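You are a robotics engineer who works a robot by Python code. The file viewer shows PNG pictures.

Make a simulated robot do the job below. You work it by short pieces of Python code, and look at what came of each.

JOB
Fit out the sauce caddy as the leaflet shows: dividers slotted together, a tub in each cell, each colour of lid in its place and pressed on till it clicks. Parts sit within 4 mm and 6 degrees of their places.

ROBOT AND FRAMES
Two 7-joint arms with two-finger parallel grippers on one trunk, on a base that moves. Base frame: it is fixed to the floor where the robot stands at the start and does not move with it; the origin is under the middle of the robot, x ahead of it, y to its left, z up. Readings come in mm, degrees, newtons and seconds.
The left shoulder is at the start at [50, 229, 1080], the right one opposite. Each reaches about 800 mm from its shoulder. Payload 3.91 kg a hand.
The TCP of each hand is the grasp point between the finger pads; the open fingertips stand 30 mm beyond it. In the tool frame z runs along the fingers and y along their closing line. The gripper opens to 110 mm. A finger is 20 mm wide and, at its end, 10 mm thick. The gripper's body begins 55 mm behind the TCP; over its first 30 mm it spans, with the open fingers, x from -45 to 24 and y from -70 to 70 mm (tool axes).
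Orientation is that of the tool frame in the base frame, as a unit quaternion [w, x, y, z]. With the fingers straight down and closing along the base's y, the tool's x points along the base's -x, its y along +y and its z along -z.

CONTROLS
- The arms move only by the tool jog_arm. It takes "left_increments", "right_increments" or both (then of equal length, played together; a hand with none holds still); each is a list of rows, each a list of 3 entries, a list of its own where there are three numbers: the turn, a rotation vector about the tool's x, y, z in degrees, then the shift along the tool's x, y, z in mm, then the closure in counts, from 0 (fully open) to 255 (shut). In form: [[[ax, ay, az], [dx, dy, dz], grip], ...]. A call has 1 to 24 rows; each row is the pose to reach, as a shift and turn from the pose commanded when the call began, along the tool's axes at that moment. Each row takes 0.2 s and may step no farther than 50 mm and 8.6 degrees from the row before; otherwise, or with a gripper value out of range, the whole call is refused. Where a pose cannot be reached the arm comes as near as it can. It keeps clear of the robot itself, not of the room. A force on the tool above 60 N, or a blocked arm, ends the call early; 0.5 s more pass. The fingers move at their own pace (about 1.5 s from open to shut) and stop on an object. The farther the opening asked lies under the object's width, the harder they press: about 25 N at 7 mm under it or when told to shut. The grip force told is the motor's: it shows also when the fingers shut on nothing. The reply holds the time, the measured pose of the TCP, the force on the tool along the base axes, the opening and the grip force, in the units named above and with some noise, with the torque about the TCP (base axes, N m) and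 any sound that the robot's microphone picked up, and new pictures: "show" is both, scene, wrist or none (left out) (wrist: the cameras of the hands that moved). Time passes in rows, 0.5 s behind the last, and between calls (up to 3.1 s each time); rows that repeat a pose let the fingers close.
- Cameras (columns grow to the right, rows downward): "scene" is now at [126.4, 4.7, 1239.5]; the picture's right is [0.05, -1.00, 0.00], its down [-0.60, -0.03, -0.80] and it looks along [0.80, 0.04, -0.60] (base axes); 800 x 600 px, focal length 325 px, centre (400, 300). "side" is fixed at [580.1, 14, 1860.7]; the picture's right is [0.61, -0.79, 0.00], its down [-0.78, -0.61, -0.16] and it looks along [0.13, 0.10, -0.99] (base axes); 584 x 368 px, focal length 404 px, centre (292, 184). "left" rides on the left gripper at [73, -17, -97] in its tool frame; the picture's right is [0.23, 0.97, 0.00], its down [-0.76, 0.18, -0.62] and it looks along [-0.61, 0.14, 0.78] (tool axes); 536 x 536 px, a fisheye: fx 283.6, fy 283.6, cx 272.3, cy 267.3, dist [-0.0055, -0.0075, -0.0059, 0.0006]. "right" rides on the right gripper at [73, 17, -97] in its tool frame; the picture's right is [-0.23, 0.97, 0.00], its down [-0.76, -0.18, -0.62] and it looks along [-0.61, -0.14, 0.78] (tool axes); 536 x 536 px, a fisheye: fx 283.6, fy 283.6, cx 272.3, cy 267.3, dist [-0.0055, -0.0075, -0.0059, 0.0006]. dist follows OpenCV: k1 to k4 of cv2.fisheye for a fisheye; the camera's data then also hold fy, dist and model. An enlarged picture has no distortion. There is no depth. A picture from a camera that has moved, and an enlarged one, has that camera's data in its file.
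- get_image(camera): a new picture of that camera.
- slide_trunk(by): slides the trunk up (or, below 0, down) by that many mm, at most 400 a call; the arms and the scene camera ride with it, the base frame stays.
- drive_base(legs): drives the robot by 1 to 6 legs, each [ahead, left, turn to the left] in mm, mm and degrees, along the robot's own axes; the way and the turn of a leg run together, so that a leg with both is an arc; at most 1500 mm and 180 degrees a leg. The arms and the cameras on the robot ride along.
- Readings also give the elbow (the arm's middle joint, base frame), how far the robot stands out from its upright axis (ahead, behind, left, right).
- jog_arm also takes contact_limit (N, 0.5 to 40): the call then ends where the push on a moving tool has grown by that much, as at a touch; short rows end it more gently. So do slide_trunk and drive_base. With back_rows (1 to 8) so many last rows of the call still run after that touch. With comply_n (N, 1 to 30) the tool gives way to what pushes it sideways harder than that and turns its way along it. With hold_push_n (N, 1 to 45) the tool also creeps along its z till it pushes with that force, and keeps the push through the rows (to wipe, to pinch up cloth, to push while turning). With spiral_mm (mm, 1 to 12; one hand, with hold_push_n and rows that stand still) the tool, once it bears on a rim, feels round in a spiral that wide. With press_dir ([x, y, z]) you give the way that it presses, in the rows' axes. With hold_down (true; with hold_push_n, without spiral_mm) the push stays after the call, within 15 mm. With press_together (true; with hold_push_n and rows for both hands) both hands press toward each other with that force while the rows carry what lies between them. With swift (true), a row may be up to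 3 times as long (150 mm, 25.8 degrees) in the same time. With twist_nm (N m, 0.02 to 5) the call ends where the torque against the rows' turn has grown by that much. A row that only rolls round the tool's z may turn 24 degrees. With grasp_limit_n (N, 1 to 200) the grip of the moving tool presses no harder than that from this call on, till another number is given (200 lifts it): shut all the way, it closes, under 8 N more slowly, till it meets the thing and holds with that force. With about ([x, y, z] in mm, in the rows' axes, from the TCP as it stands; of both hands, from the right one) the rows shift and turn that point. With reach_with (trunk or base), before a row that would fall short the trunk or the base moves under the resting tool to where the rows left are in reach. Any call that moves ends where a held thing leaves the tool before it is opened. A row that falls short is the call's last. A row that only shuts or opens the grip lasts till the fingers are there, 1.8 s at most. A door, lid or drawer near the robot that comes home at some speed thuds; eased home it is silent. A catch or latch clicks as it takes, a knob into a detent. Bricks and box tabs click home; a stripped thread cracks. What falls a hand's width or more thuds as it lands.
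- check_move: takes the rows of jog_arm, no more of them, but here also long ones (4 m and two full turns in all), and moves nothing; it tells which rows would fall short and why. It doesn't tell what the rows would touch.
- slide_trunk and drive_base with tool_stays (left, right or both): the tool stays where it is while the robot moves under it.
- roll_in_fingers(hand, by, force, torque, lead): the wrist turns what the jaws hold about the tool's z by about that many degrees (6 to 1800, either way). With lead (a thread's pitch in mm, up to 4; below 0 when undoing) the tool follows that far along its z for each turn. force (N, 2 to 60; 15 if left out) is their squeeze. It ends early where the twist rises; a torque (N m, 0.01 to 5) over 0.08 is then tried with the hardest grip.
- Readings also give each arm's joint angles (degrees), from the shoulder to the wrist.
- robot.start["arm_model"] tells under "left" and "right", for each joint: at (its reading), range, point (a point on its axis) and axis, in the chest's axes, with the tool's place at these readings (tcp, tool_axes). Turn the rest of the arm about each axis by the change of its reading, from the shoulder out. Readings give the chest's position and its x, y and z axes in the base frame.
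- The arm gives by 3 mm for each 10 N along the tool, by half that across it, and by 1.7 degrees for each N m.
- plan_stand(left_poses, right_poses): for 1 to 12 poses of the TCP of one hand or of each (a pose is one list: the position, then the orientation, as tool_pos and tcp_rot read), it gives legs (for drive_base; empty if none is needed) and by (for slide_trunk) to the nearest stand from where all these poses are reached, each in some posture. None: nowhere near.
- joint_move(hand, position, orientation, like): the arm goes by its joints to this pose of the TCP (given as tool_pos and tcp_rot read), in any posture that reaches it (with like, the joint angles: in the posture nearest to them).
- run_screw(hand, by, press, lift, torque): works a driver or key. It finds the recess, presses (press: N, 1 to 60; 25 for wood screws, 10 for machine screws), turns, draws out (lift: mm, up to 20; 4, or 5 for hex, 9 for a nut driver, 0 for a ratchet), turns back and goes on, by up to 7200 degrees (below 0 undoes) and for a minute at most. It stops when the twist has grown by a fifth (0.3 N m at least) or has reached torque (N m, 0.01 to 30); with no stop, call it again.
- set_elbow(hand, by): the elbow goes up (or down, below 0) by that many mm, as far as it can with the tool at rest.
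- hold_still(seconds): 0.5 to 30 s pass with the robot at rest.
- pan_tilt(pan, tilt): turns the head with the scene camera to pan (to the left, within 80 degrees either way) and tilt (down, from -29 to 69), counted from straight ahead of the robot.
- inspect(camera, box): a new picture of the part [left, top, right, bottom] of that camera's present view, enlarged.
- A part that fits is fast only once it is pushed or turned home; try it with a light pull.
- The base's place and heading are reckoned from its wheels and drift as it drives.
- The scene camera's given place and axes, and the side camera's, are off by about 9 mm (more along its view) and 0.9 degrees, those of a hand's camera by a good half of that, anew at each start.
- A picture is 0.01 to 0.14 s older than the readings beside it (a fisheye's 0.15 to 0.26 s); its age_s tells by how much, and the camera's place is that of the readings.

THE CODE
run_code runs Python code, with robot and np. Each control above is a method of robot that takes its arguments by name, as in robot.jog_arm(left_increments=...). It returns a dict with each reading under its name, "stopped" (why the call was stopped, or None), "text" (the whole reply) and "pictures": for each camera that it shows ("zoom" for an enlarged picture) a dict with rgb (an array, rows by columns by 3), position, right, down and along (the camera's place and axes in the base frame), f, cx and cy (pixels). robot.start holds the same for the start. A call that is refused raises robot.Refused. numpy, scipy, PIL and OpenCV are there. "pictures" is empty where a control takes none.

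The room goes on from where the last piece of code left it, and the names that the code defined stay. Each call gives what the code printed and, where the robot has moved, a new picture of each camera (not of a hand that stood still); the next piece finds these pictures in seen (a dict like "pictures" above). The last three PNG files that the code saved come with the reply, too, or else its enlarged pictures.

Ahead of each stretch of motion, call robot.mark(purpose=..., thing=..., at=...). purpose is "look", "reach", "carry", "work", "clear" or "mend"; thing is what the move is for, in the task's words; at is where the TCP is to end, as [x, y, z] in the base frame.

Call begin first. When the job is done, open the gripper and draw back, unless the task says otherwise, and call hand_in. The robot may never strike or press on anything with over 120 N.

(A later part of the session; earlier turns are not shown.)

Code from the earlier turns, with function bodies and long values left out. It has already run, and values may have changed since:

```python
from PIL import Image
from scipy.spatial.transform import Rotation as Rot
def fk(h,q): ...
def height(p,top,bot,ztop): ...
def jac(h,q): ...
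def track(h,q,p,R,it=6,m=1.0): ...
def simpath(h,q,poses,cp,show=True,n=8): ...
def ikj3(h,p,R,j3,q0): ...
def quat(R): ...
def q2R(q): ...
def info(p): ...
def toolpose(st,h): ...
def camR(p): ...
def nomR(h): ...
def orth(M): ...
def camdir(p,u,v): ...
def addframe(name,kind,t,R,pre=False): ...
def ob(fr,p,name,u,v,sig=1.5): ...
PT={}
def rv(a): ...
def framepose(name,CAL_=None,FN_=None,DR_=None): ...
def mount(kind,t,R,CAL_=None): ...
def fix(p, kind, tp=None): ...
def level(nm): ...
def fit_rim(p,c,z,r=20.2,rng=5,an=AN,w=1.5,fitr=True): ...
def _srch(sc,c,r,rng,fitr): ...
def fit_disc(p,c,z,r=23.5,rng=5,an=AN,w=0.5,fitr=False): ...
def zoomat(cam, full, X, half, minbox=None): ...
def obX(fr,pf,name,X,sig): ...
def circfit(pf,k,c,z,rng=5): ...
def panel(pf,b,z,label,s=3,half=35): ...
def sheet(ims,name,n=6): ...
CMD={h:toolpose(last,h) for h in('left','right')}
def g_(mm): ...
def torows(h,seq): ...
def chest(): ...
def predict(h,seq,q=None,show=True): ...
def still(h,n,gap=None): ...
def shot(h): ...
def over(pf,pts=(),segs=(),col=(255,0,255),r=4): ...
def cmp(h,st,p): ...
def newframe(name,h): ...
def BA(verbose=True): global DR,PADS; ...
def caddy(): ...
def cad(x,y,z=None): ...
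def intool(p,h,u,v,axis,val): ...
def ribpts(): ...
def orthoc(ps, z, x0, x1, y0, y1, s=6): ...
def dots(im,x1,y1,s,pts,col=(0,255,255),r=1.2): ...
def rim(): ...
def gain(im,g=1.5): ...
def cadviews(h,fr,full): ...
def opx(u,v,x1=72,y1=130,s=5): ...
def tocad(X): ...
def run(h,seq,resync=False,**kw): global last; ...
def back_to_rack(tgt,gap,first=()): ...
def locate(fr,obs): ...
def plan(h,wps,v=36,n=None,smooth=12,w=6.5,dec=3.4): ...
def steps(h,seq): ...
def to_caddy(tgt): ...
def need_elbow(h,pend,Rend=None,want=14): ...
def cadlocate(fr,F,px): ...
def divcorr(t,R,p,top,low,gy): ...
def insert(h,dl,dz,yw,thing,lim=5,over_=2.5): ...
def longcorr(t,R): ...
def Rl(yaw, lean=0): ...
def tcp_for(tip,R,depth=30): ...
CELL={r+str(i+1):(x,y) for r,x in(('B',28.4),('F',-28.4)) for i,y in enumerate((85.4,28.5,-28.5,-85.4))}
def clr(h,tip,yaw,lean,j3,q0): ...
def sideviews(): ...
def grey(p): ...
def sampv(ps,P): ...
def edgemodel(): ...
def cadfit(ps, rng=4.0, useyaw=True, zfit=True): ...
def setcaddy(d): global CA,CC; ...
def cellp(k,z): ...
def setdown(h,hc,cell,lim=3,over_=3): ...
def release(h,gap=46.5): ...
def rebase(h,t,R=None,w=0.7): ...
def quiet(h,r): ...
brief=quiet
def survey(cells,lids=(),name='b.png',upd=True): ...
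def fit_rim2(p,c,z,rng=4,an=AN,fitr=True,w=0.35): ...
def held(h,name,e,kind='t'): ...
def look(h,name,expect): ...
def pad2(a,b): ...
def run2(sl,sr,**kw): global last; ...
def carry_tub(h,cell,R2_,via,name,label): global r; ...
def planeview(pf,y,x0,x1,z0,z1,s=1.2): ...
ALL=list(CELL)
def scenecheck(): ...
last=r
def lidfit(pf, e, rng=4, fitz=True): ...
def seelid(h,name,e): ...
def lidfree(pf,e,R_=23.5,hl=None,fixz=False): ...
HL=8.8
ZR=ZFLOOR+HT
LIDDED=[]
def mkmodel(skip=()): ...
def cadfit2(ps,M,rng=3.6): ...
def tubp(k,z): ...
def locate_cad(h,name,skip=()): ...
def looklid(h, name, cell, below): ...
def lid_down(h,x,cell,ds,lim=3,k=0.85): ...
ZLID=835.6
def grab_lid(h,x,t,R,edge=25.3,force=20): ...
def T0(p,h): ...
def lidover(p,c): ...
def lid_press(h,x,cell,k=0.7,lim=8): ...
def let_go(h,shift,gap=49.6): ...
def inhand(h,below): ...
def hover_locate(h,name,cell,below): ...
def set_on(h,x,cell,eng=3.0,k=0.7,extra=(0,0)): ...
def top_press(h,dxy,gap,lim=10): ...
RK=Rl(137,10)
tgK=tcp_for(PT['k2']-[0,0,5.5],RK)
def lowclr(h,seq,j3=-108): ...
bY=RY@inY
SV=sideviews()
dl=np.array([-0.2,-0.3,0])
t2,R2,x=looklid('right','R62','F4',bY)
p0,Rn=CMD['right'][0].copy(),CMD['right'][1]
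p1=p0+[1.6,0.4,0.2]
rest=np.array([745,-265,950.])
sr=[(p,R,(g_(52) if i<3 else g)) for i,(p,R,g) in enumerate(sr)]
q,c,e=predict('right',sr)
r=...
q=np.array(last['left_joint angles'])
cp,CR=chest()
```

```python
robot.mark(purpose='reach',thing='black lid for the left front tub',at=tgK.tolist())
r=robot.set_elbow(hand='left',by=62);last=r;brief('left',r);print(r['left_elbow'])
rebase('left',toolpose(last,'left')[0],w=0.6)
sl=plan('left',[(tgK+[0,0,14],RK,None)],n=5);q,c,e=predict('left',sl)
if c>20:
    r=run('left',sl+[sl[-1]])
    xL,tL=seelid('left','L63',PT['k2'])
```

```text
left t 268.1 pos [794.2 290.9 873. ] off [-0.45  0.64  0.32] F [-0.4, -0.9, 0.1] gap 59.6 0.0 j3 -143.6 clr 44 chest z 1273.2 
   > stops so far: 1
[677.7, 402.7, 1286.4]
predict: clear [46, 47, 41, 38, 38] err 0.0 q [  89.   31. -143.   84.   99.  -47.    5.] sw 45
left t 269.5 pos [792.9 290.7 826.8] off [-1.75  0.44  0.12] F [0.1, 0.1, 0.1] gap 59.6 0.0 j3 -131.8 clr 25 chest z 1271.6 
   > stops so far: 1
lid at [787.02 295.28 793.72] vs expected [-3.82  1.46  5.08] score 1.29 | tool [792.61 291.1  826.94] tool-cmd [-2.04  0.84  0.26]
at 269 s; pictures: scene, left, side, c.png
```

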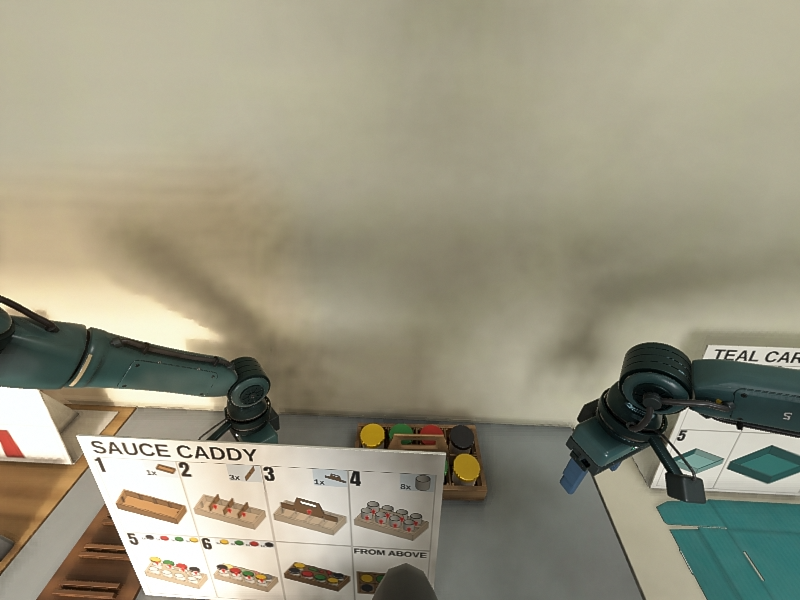

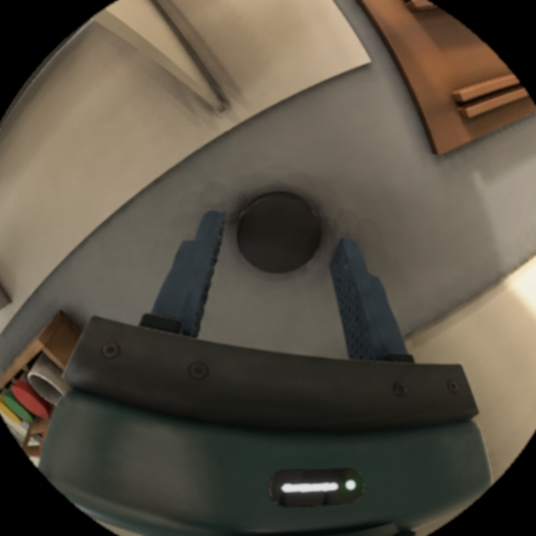

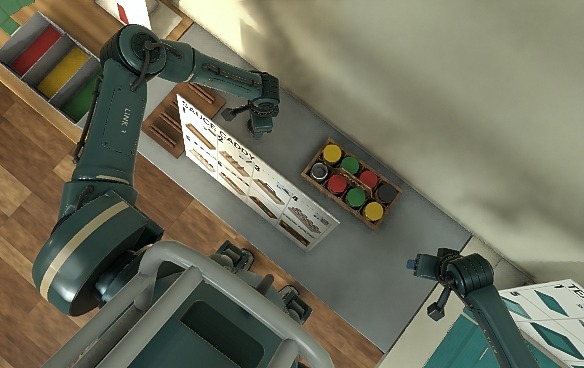

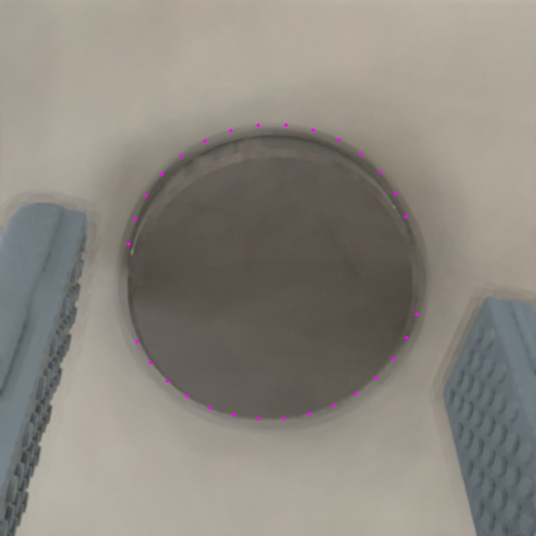

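```python
full=robot.get_image(camera='left')['pictures']['left'];F=fix(full,'left','L63');e=np.r_[PT['k2'][:2],789.4];pf=fix(zoomat('left',F,e-[0,0,5],30),'left','L63')
a0=np.arctan2(e[1]-pf['position'][1],e[0]-pf['position'][0])
b,s=fit_disc(pf,e,789.4,an=a0+np.linspace(-1.5,1.5,80),rng=4);print(b,s)
xL=np.r_[b[:2],789.4];Image.fromarray(lidover(pf,xL)).resize((900,900)).save('c.png')
```

```text
[789.19 293.99  23.5 ] 5.8452997
at 269 s; pictures: c.png
```

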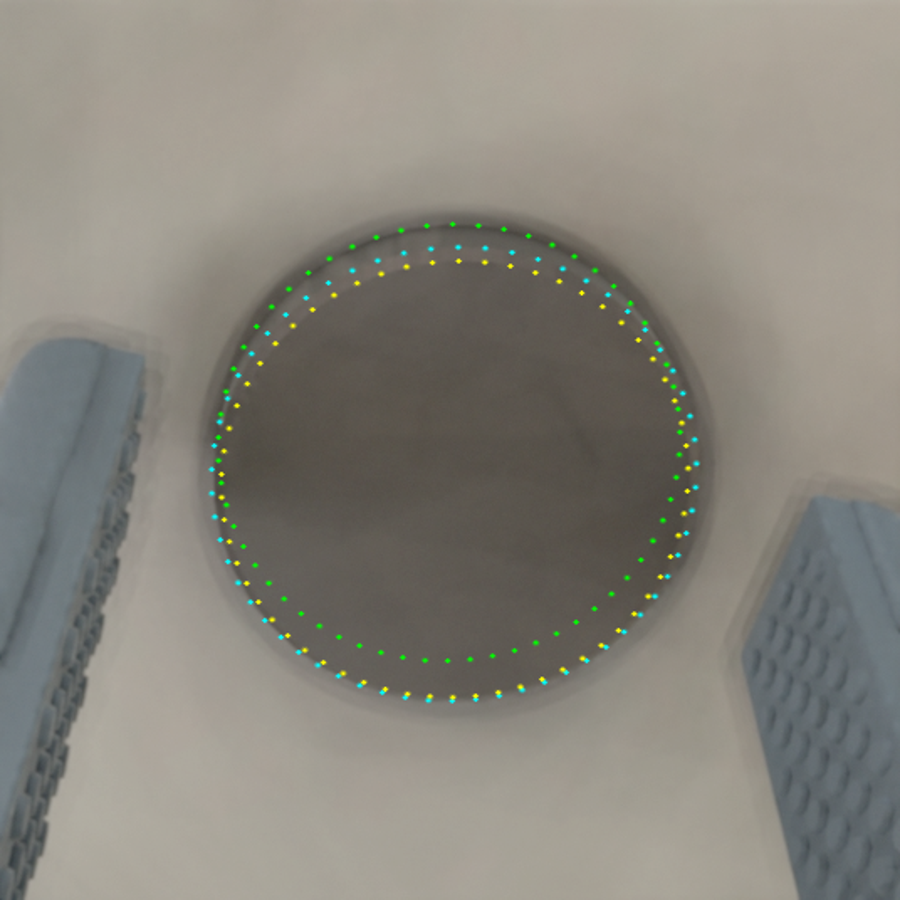

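```python
RK=Rl(137,14)
r,belowK=grab_lid('left',xL,tL,RK,edge=24.9)
xk=inhand('left',belowK);print('expected',belowK)
Rr=toolpose(r,'left')[1];print('tilt off',np.degrees(Rot.from_matrix(Rr@RK.T).as_rotvec()))
```

```text
to the grip [  1.89  -2.07 -13.56] (seen 37.5 )
left t 271.2 pos [796.  288.9 813.7] off [-0.53  0.7   0.58] F [0.8, -0.9, 0.6] gap 46.7 19.7 j3 -125.8 clr 17 chest z 1272.1 
   > stops so far: 1
in hand (base axes) [ -6.67   5.98 -21.06] in tool [ 3.6  -0.18 22.61] score 1.22
expected [ -5.31   4.95 -24.01]
tilt off [0.27 0.2  0.2 ]
at 271 s; pictures: scene, left, side, c.png
```

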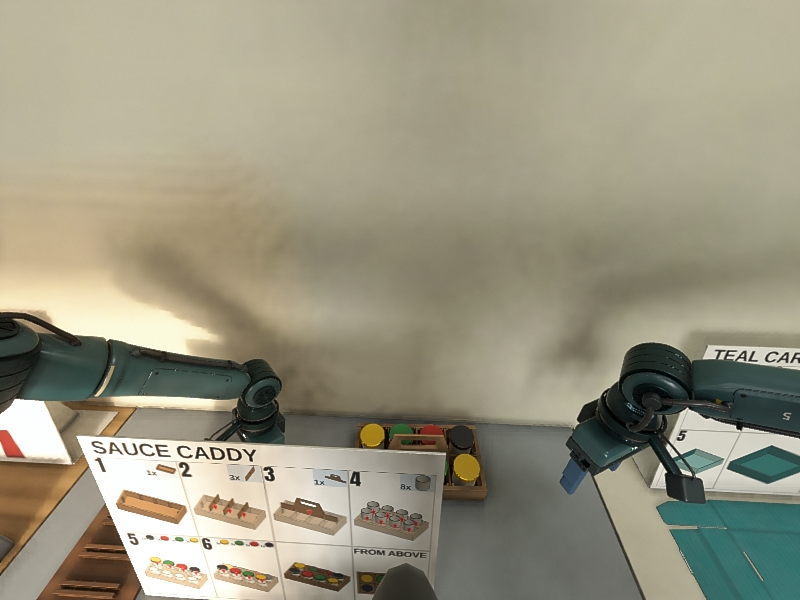

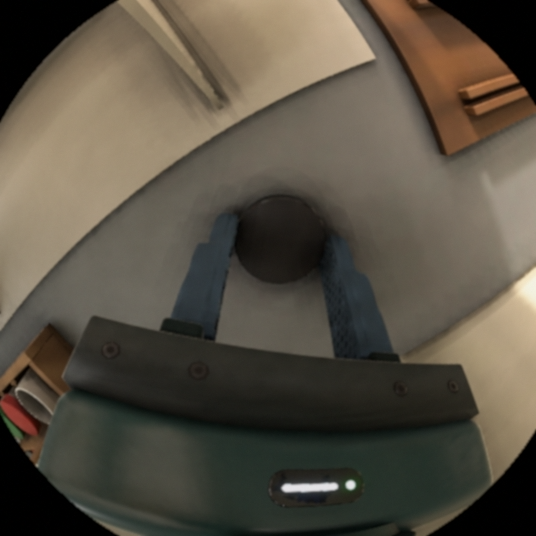

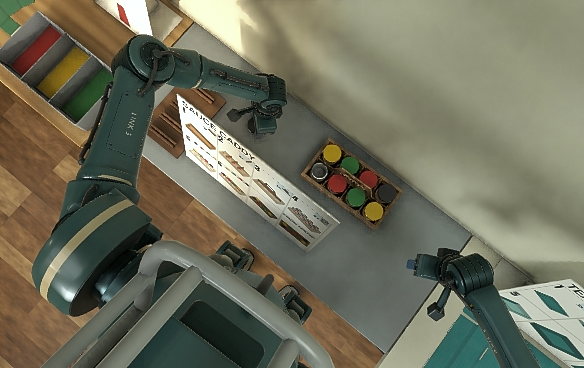

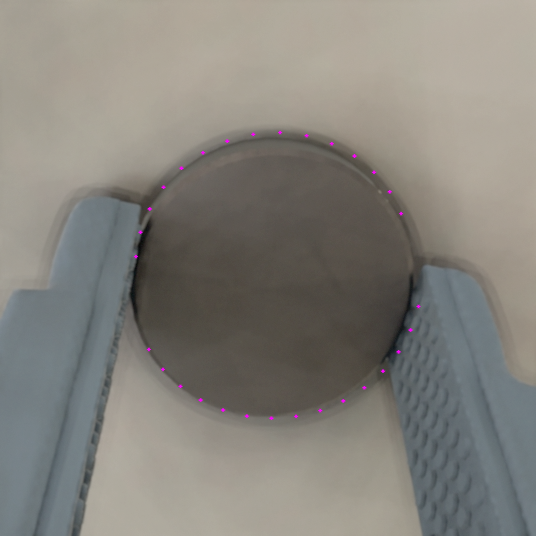

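```python
t,Rr=toolpose(last,'left');full=robot.get_image(camera='left')['pictures']['left'];pose=(t,RK);F=fix(full,'left',pose);e=np.r_[(t+belowK)[:2],789.4];pf=fix(zoomat('left',F,e-[0,0,5],30),'left',pose)
a0=np.arctan2(e[1]-pf['position'][1],e[0]-pf['position'][0])
b,s=fit_disc(pf,e,789.4,an=a0+np.linspace(-1.25,1.25,80),rng=4);xk=np.r_[b[:2],789.4];bK=xk-t;print(bK,RK.T@bK,s)
Image.fromarray(lidover(pf,xk)).resize((800,800)).save('c.png')
rebase('left',t,w=0.6);p0=CMD['left'][0].copy();hovK=tubp('F1',ZR+6+HL)-bK;print(hovK)
sl=plan('left',[(p0+[9,-6,36],None,None),(np.r_[812,235,882],None,None),(hovK+[2,30,12],None,None),(hovK,None,None)],smooth=12,n=11)
print(np.round([tocad(s[0])+[0,0,818.6] for s in sl],0).tolist(),steps('left',sl));predict('left',sl);lowclr('left',sl,-116)
```

```text
[ -6.22   4.37 -24.3 ] [ 1.43 -1.04 25.4 ] 5.3260384
[793.66  70.55 871.9 ]
[[-13.0, 298.0, 823.0], [-8.0, 291.0, 847.0], [-4.0, 268.0, 867.0], [-2.0, 242.0, 880.0], [-6.0, 211.0, 883.0], [-11.0, 181.0, 883.0], [-15.0, 150.0, 883.0], [-19.0, 120.0, 883.0], [-22.0, 96.0, 877.0], [-23.0, 84.0, 873.0], [-23.0, 82.0, 872.0]] (np.float64(31.0), np.float64(0.0))
predict: clear [23, 38, 51, 61, 60, 56, 52, 49, 48, 49, 49] err 0.0 q [  81.    9. -119.   75.   95.  -71.   23.] sw 19
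low elbow [11, 27, 42, 53, 56, 56, 52, 49, 48, 49, 49]
at 271 s; pictures: c.png
```

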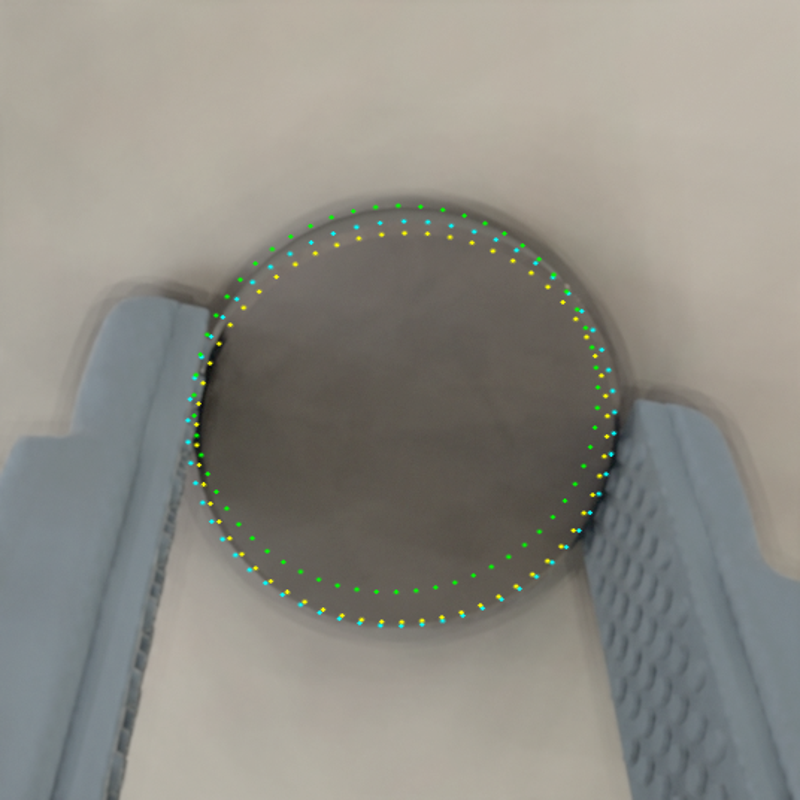

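```python
bK=RK@np.array([1.35,-0.3,25.4]);hovK=tubp('F1',ZR+7+HL)-bK
sl=plan('left',[(p0+[9,-6,36],None,None),(np.r_[812,235,884],None,None),(hovK+[2,30,12],None,None),(hovK,None,None)],smooth=12,n=11)
robot.mark(purpose='carry',thing='black lid to the left front tub',at=hovK.tolist())
r=run('left',sl+[sl[-1]])
t2,R2,x=looklid('left','L64','F1',bK);print('by the known grip',(t2+bK-tubp('F1',ZR+HL)))
```

```text
left t 273.7 pos [795.1  67.6 870.6] off [ 2.   -2.46 -2.32] F [0.0, 0.3, -0.3] gap 46.7 19.8 j3 -114.2 clr 51 chest z 1272.8 
   > stops so far: 1
caddy fit [-2.23 -3.07  0.31 -0.03] 0.22 | tool [797.14  70.46 870.25] tool-cmd [ 4.04  0.4  -2.67] tilt off [0.26 0.11 0.19]
lid edge [790.95  75.52 846.86] in tool [ 1.97 -0.55 24.63] score 1.32 | off the tub [3.51 0.59] bottom above rim 5.3
by the known grip [4.04 0.4  4.33]
at 274 s; pictures: scene, left, side, a.png
```

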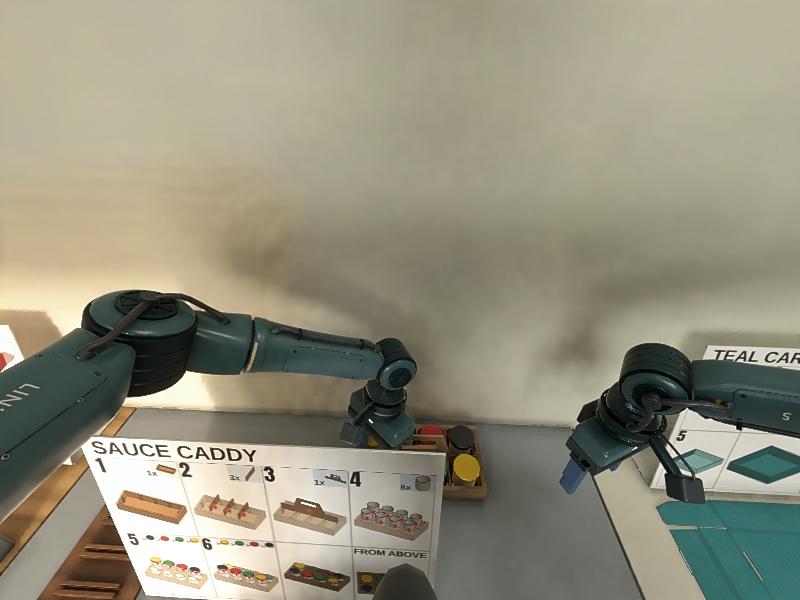

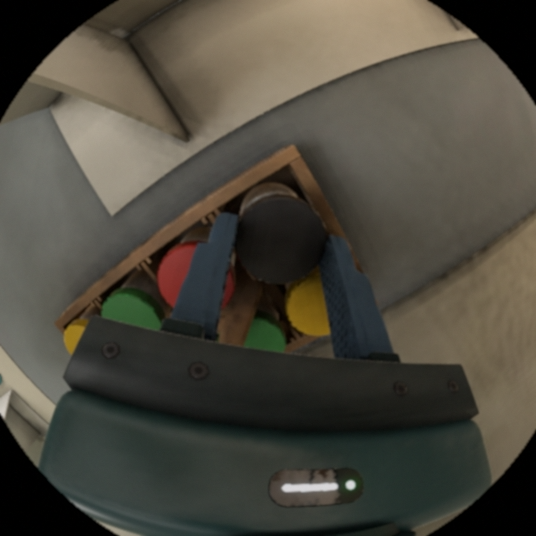

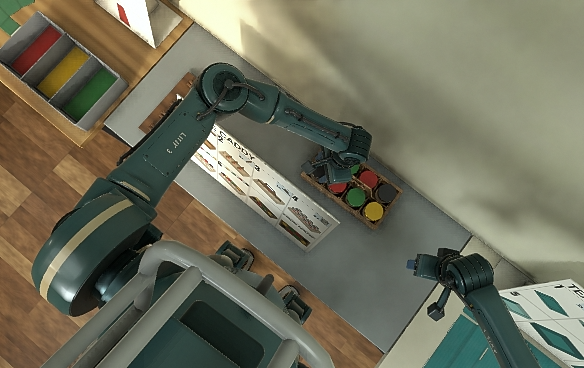

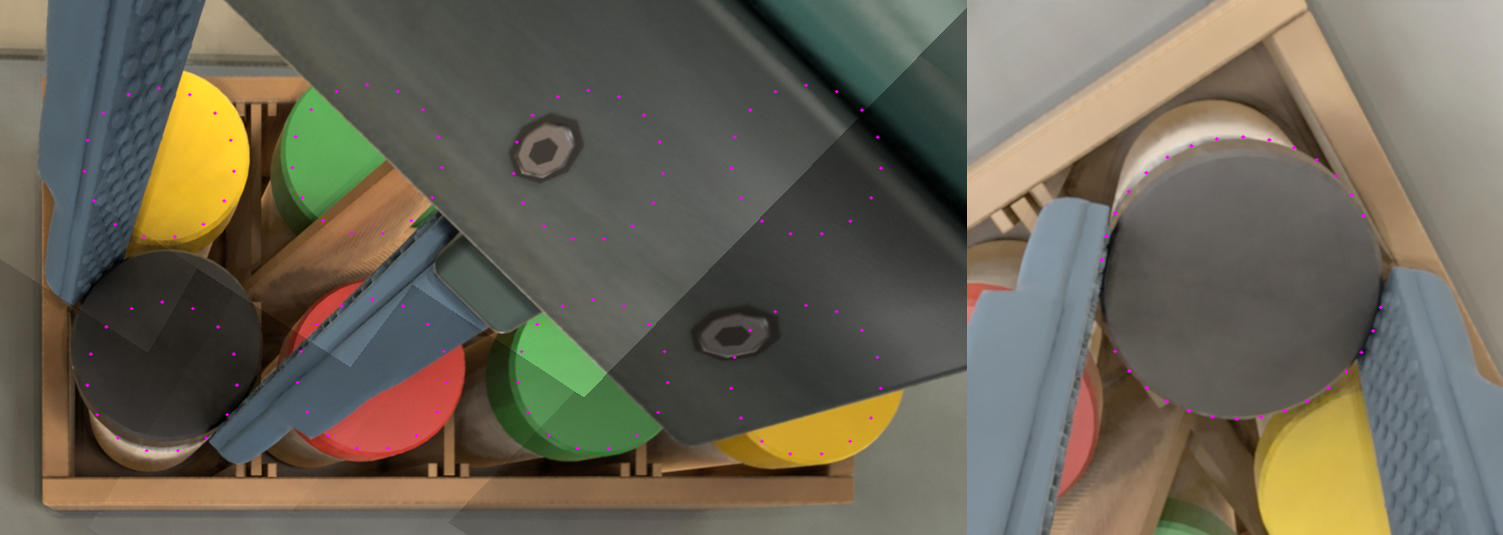

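```python
bK=RK@np.array([1.6,-0.4,25.05]);x=t2+bK;rebase('left',t2,w=1.0)
p0,Rn=CMD['left'][0].copy(),CMD['left'][1];dl=np.r_[(tubp('F1',0)-x)[:2]*0.9,-(x[2]-HL-ZR-2.0)];print(dl)
r=run('left',[(p0+dl*[.6,.6,.3],Rn,255),(p0+dl*[1,1,.8],Rn,255),(p0+dl,Rn,255),(p0+dl,Rn,255)])
t2,R2,x=looklid('left','L65','F1',bK);print('by the known grip',(t2+bK-tubp('F1',ZR+HL)))
full=robot.get_image(camera='left')['pictures']['left'];F=fix(full,'left','L65')
for k,an in (('F2',np.radians(np.linspace(-170,-70,40))),('B1',np.radians(np.linspace(-100,-10,40)))):
    e=tubp(k,ZLID);pf=fix(zoomat('left',F,e-[0,0,4],34),'left','L65');Image.fromarray(lidover(pf,e)).save('b.png' if k=='F2' else 'c.png')
```

```text
[-3.47 -0.4  -2.73]
left t 274.6 pos [789.8  70.6 868.7] off [-3.87  0.53  1.18] F [-0.5, 0.1, 0.2] gap 46.7 19.8 j3 -114.4 clr 47 chest z 1272.8 
   > stops so far: 1
caddy fit [-1.81  0.55  0.25  0.08] 0.21 | tool [791.42  68.89 867.3 ] tool-cmd [-2.25 -1.18 -0.22] tilt off [0.26 0.05 0.09]
lid edge [784.93  73.95 843.69] in tool [ 2.15 -0.77 24.89] score 1.29 | off the tub [-2.51 -0.97] bottom above rim 2.1
by the known grip [-1.87 -1.14  1.78]
at 275 s; pictures: scene, left, side, a.png, b.png, c.png
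```

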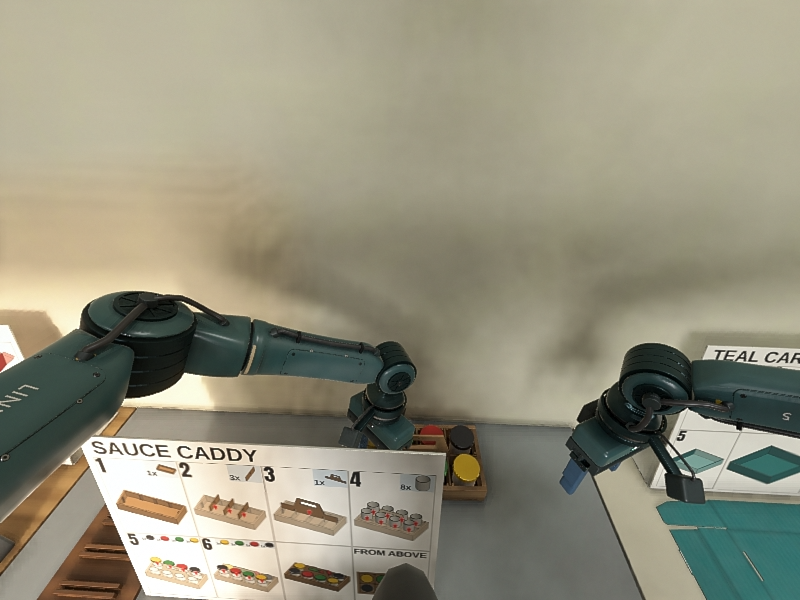

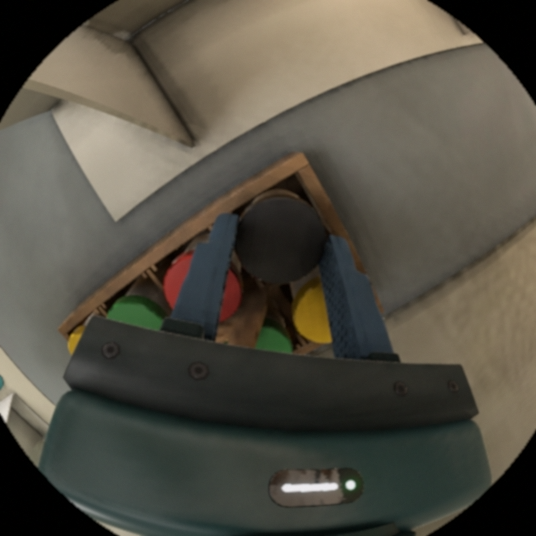

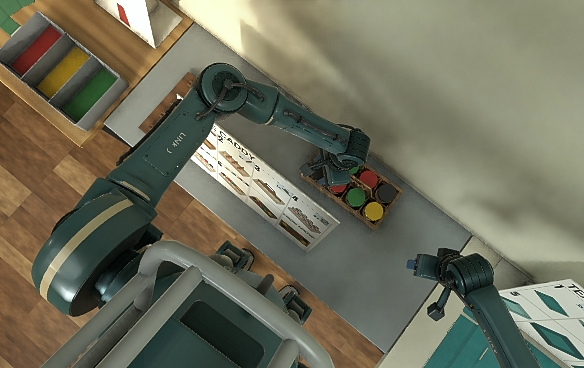

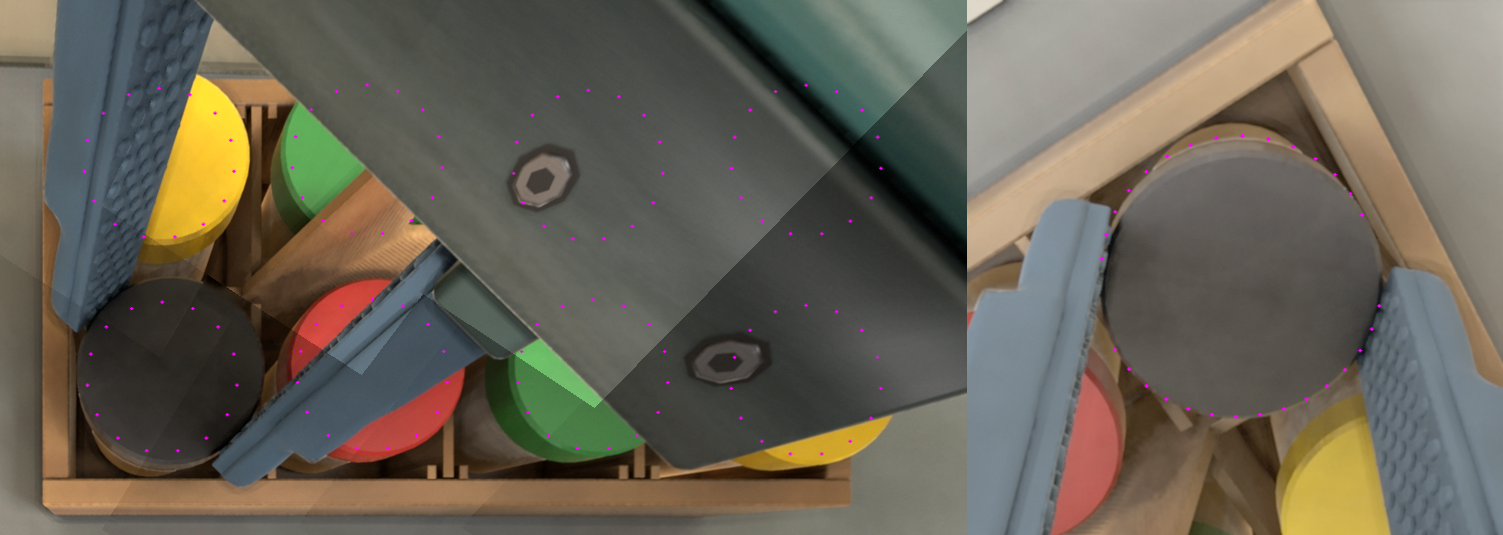

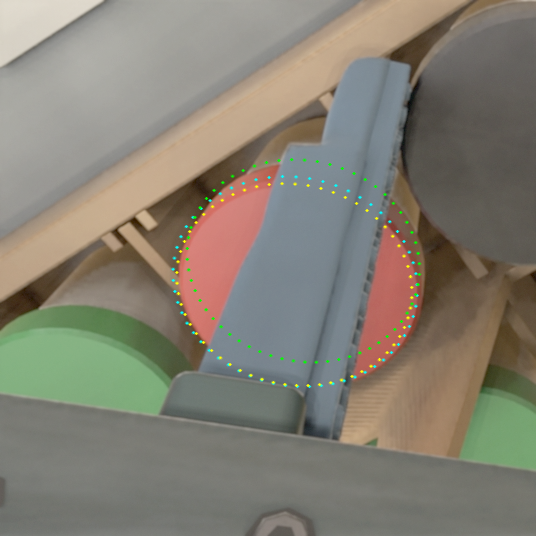

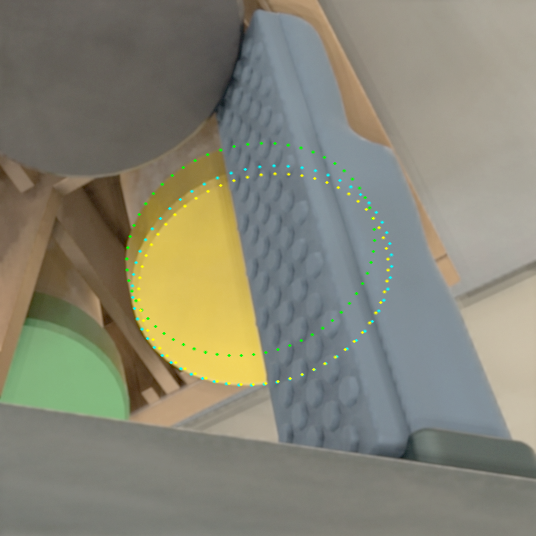

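```python
p0,Rn=CMD['left'][0].copy(),CMD['left'][1];dl=np.array([1.7,0.95,0])
r=run('left',[(p0+dl,Rn,255),(p0+dl+[0,0,-1.0],Rn,255),(p0+dl+[0,0,-2.8],Rn,255),(p0+dl+[0,0,-4.6],Rn,255)],contact_limit=3)
t2,R2,x=looklid('left','L66','F1',bK);xx=t2+bK;print('by the known grip',xx-tubp('F1',ZR+HL))
if not r['stopped'] and r['left_wrist_force'][2]<1.5 and xx[2]-HL<ZR-1.5:
    p0=CMD['left'][0].copy()
    robot.mark(purpose='work',thing='black lid: press on till it clicks',at=(t2+[0,0,-3.5]).tolist())
    r=run('left',[(p0+[0,0,-d],Rn,255) for d in (1.5,3,4.5,6,7.3,8.5,9.5)],contact_limit=9);print('snap' in r['text'])
    t2,R2,x=looklid('left','L67','F1',bK);print('off cell',tocad(x)[:2]-CELL['F1'],tocad(t2+bK)[:2]-CELL['F1'],'edge z',x[2],(t2+bK)[2])
```

```text
left t 275.7 pos [791.7  70.4 863.9] off [-3.67 -0.62  0.98] F [0.1, 0.4, -0.4] gap 46.7 19.1 j3 -115.8 clr 48 chest z 1273.1 
   > stops so far: 1
caddy fit [-0.85  0.55 -1.09  0.09] 0.2 | tool [792.21  70.24 864.35] tool-cmd [-3.16 -0.78  1.43] tilt off [0.31 0.15 0.16]
lid edge [785.58  75.49 841.35] in tool [ 2.48 -0.71 24.37] score 1.25 | off the tub [-1.86  0.56] bottom above rim -0.3
by the known grip [-1.07  0.22 -1.17]
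at 276 s; pictures: scene, left, side, a.png
```

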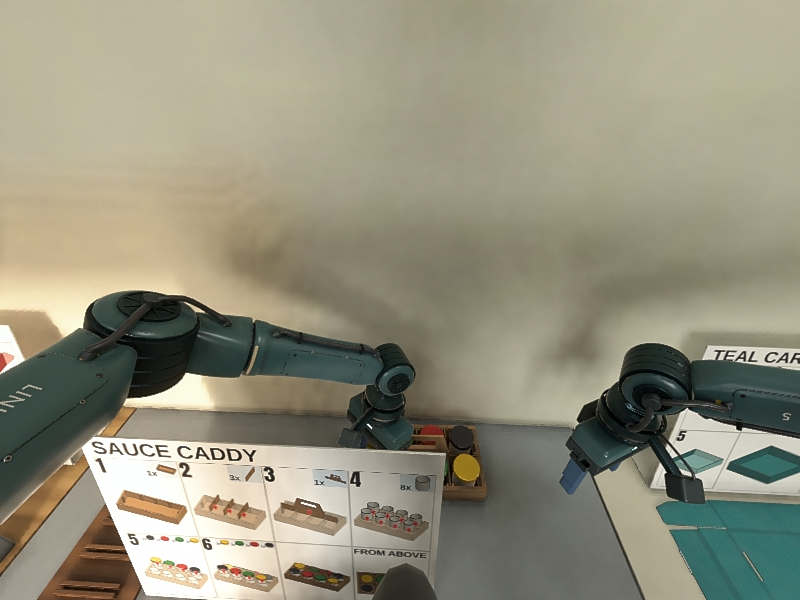

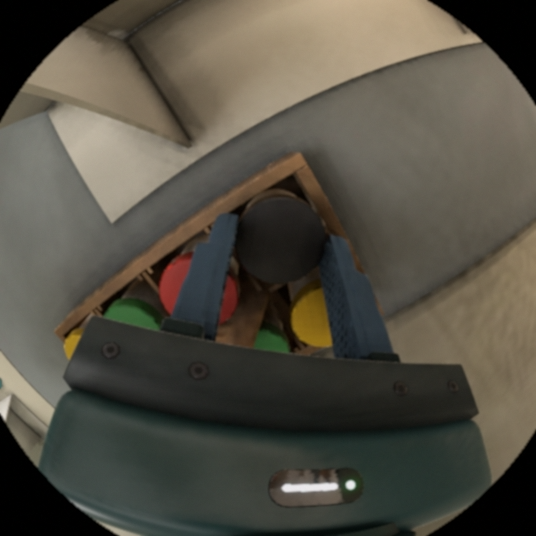

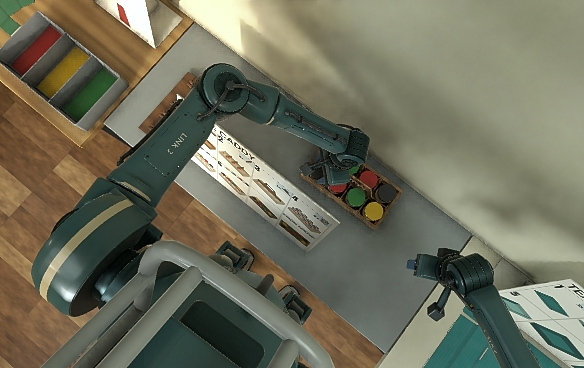

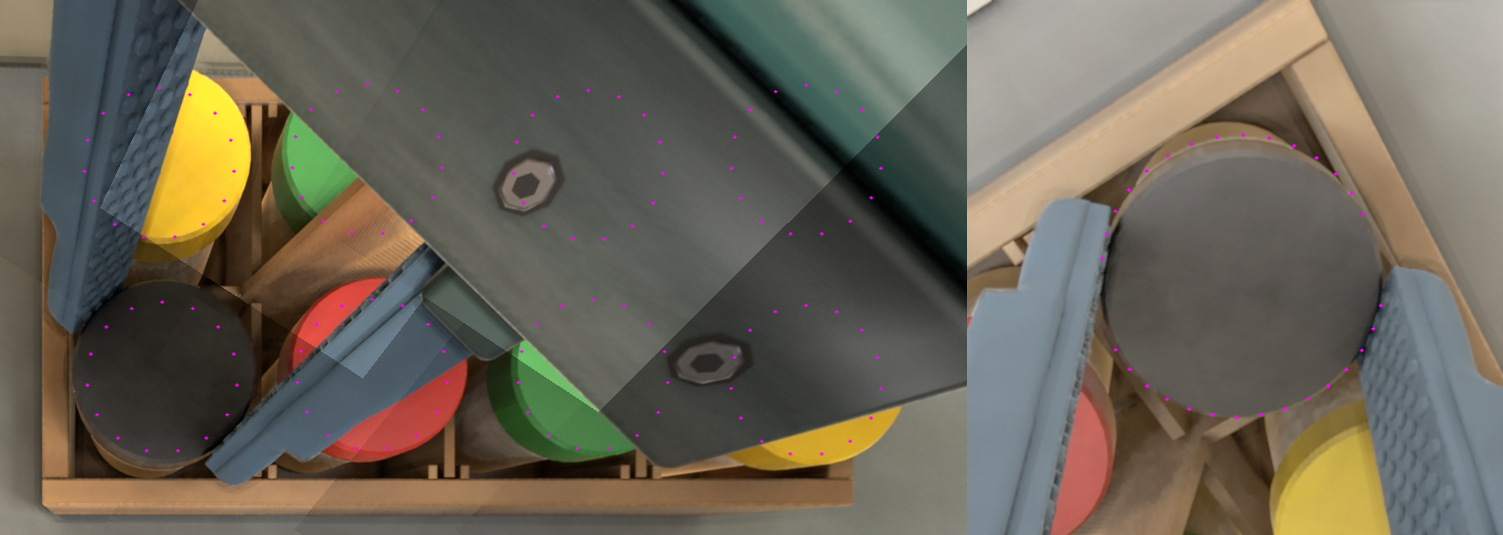

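```python
p0,Rn=CMD['left'][0].copy(),CMD['left'][1];dl=np.array([1.0,-0.3,0])
robot.mark(purpose='work',thing='black lid: press on till it clicks',at=(t2+dl+[0,0,-4.5]).tolist())
r=run('left',[(p0+dl*f+[0,0,-d],Rn,255) for f,d in ((.7,.8),(1,2.5),(1,4.2),(1,5.8),(1,7.3),(1,8.7),(1,10),(1,11))],contact_limit=9);print('snap' in r['text'])
t2,R2,x=looklid('left','L67','F1',bK);print('off cell',tocad(x)[:2]-CELL['F1'],tocad(t2+bK)[:2]-CELL['F1'],'edge z',x[2],(t2+bK)[2])
```

```text
left t 277.5 pos [792.9  70.2 861.3] off [-3.47 -0.52  9.38] F [-0.2, -0.2, 0.6] gap 46.7 19.1 j3 -115.6 clr 46 chest z 1273.0 STOP stopped in row 6 (left hand): the force on the tool changed by as much as was asked; the c
   > heard: snap
   > stops so far: 1
   cmd now [795.37  71.02 862.92] row 1
True
caddy fit [-1.03  0.38  0.74  0.14] 0.21 | tool [793.57  69.66 859.95] tool-cmd [-1.8  -1.36 -2.97] tilt off [0.26 0.13 0.07]
lid edge [787.8   74.7  835.82] in tool [ 1.48 -0.29 25.27] score 1.27 | off the tub [ 0.35 -0.22] bottom above rim -5.8
off cell [-0.66  0.75] [-0.73  0.6 ] edge z 835.8232344608953 836.0297600004639
at 277 s; pictures: scene, side, a.png
```

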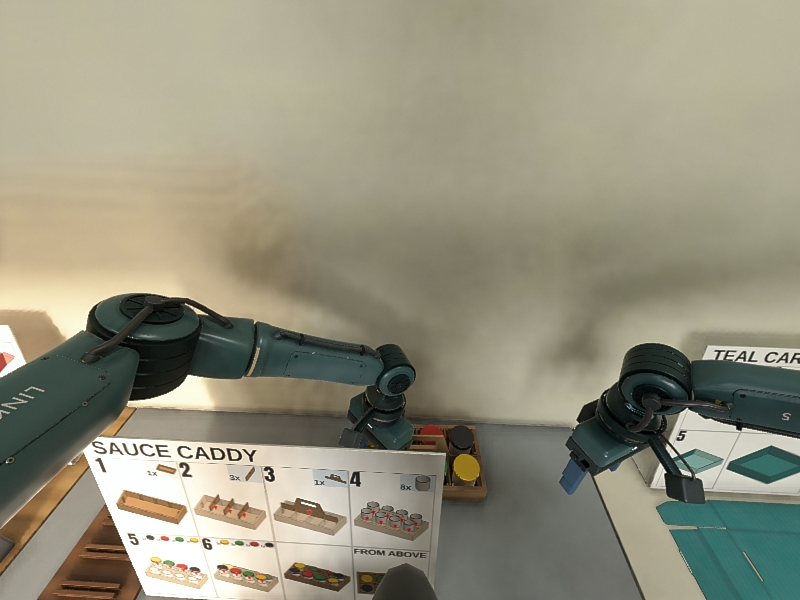

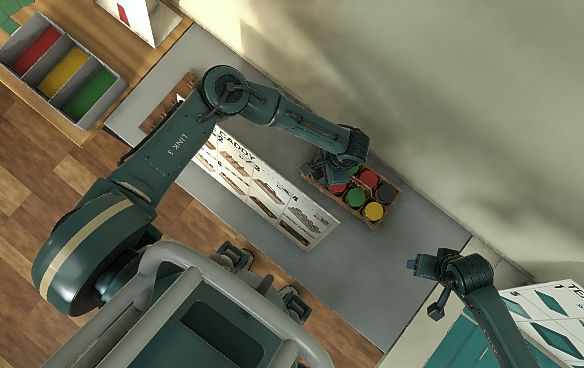

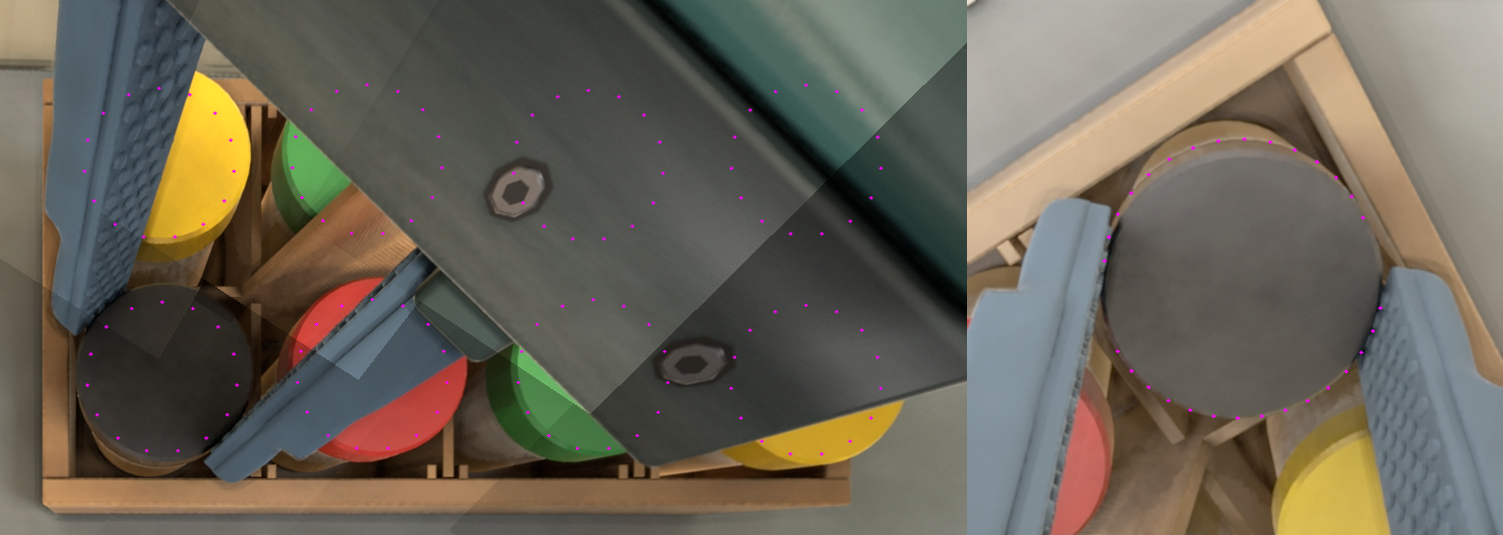

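```python
LIDDED.append('F1');rebase('left',t2,w=0.7)
p0,Rn=CMD['left'][0].copy(),CMD['left'][1];rest=np.array([815,235,935.])
robot.mark(purpose='clear',thing='black lid: let go and draw back',at=rest.tolist())
sl=plan('left',[(p0+[0,0,32],None,None),(p0+[6,50,62],None,75),(rest,Rl(145,10),None)],smooth=10,n=9)
sl=[(p,R,(g_(52) if i<3 else g)) for i,(p,R,g) in enumerate(sl)]
print(np.round([tocad(s[0])+[0,0,818.6] for s in sl],0).tolist(),steps('left',sl));q,c,e=predict('left',sl);lowclr('left',sl)
if c>14 and e<1:
    r=run('left',[(p0,Rn,g_(52))]+sl)
    survey([],ALL)
    SV=sideviews();Image.fromarray(gain(orthoc(SV,820,-80,80,-135,135,4.5),1.3)).save('c.png')
```

```text
[[-23.0, 81.0, 871.0], [-22.0, 88.0, 895.0], [-18.0, 114.0, 912.0], [-14.0, 143.0, 924.0], [-9.0, 174.0, 927.0], [-4.0, 205.0, 931.0], [-1.0, 231.0, 933.0], [1.0, 244.0, 935.0], [2.0, 246.0, 935.0]] (np.float64(31.8), np.float64(2.4))
predict: clear [50, 44, 42, 41, 42, 43, 43, 44, 44] err 0.0 q [  88.   39. -116.   92.   91.  -73.   17.] sw 19
low elbow [41, 44, 42, 41, 42, 43, 43, 44, 44]
left t 280.0 pos [813.7 234.2 935.3] off [-1.3 -0.8  0.3] F [0.9, 0.1, -0.2] gap 75.4 0.0 j3 -115.3 clr 43 chest z 1273.1 
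   > stops so far: 1
caddy shift [-0.11  0.04  0.17  0.05] 0.42
caddy [818.75 -10.84 818.57] 1.3609491606236435
B1 off its cell by [-0.21  1.86] score 10.9
B2 off its cell by [0.69 2.86] score 7.6
B3 off its cell by [-0.77  0.39] score 8.7
B4 off its cell by [ 0.5  -1.25] score 5.6
F1 off its cell by [-1.7   1.19] score 5.8
F2 off its cell by [-0.21  1.49] score 8.7
F3 off its cell by [-0.27 -0.86] score 7.8
F4 off its cell by [-1.88 -1.19] score 11.4
at 280 s; pictures: scene, left, side, b.png, c.png
```

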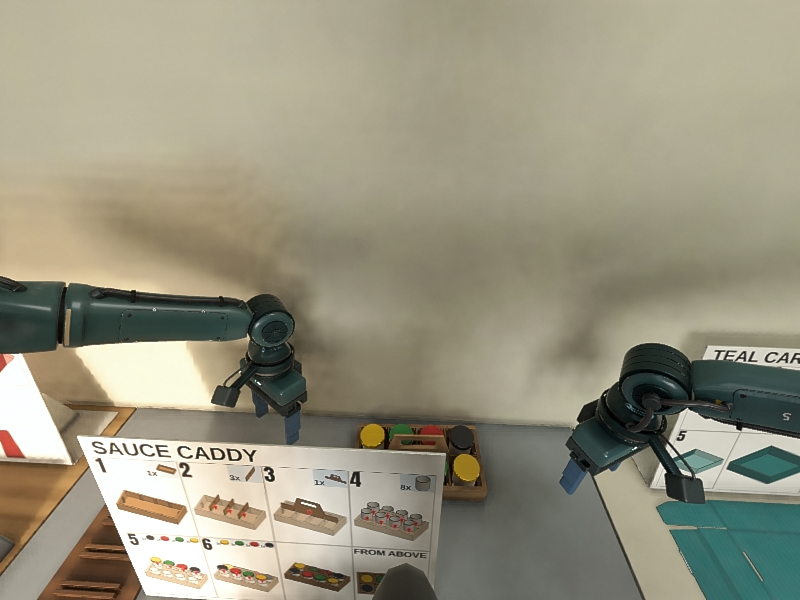

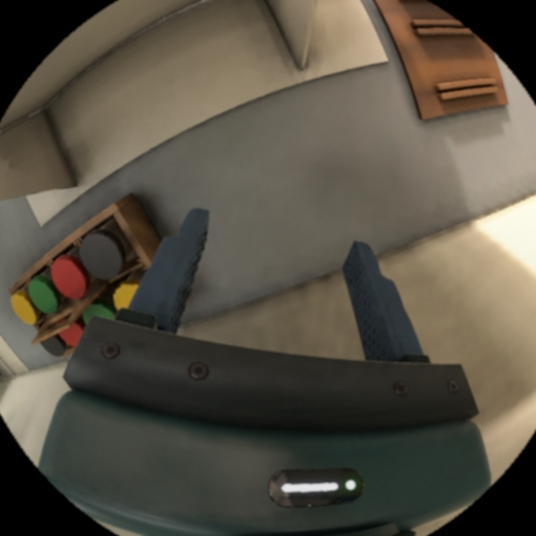

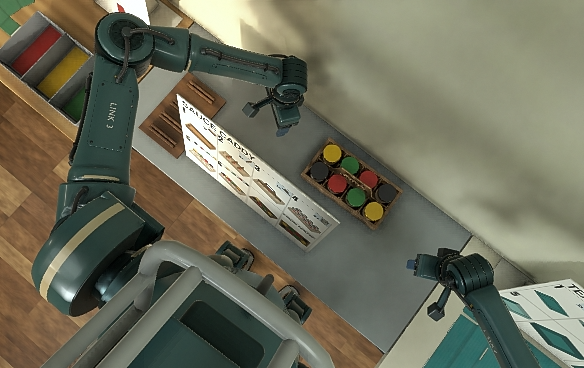

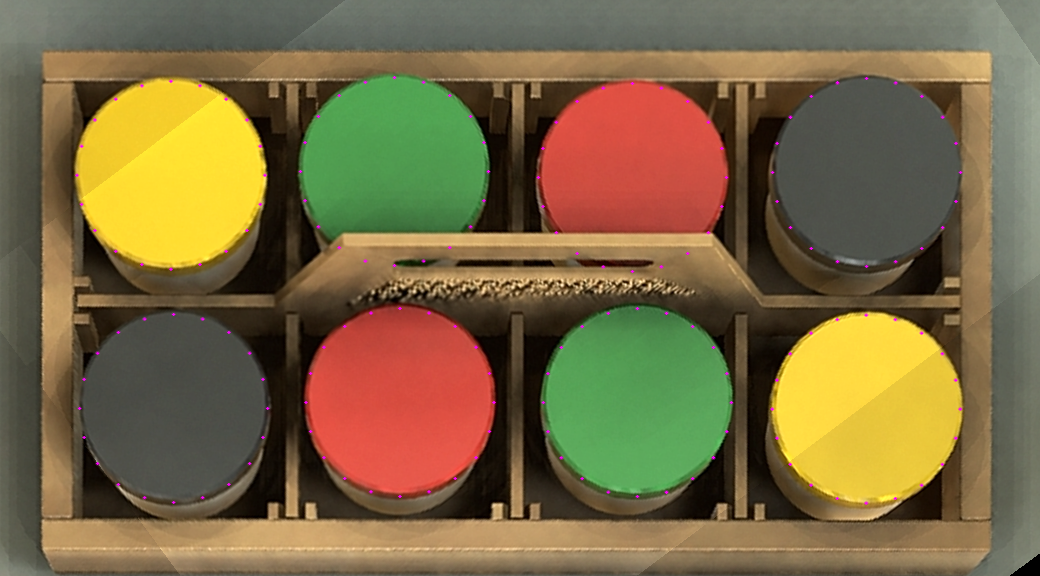

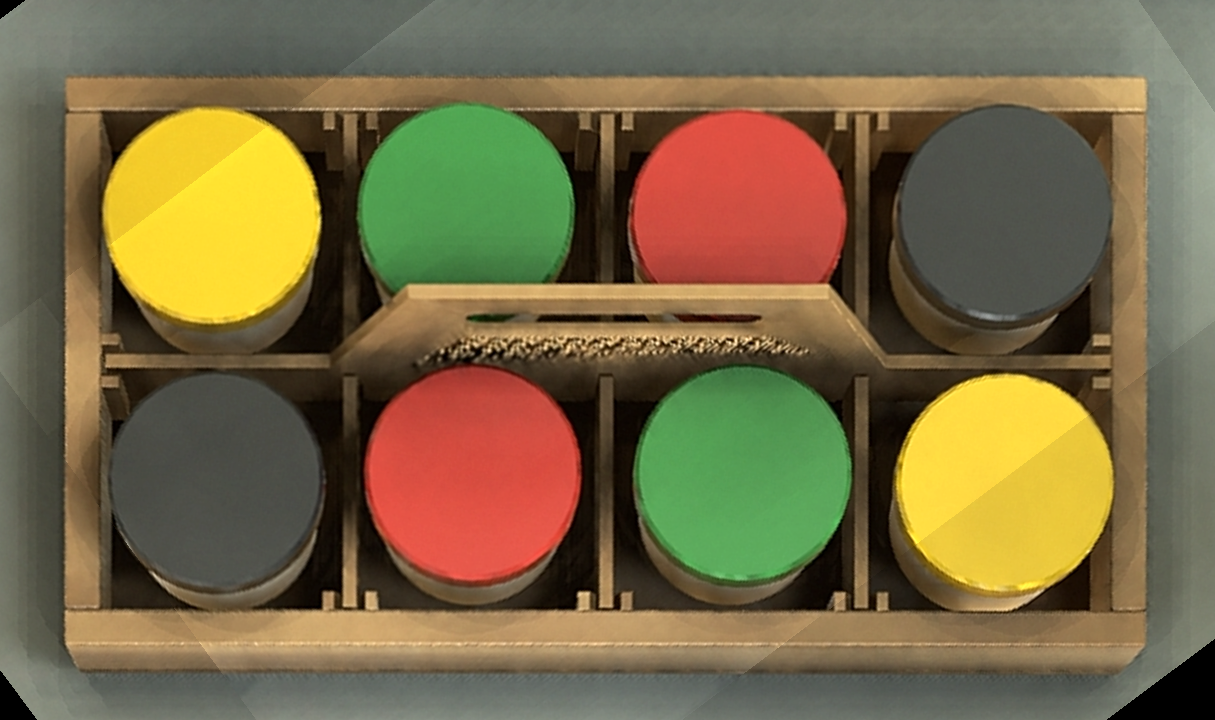

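```python
z=robot.inspect(camera='scene',box=[70,425,460,600])['pictures']['zoom'];Image.fromarray(z['rgb']).resize((z['rgb'].shape[1]*3//2,z['rgb'].shape[0]*3//2)).save('a.png')
z=robot.inspect(camera='side',box=[265,195,345,260])['pictures']['zoom'];Image.fromarray(z['rgb']).save('b.png')
z=robot.inspect(camera='right',box=[365,190,530,330])['pictures']['zoom'];Image.fromarray(z['rgb']).save('c.png')
print(last['left_finger_gap'],last['right_finger_gap'],last['left_tool_pos'],last['right_tool_pos'])
```

```text
75.4 74.9 [813.7, 234.2, 935.3] [741.2, -262.4, 949.4]
at 280 s; pictures: a.png, b.png, c.png
```

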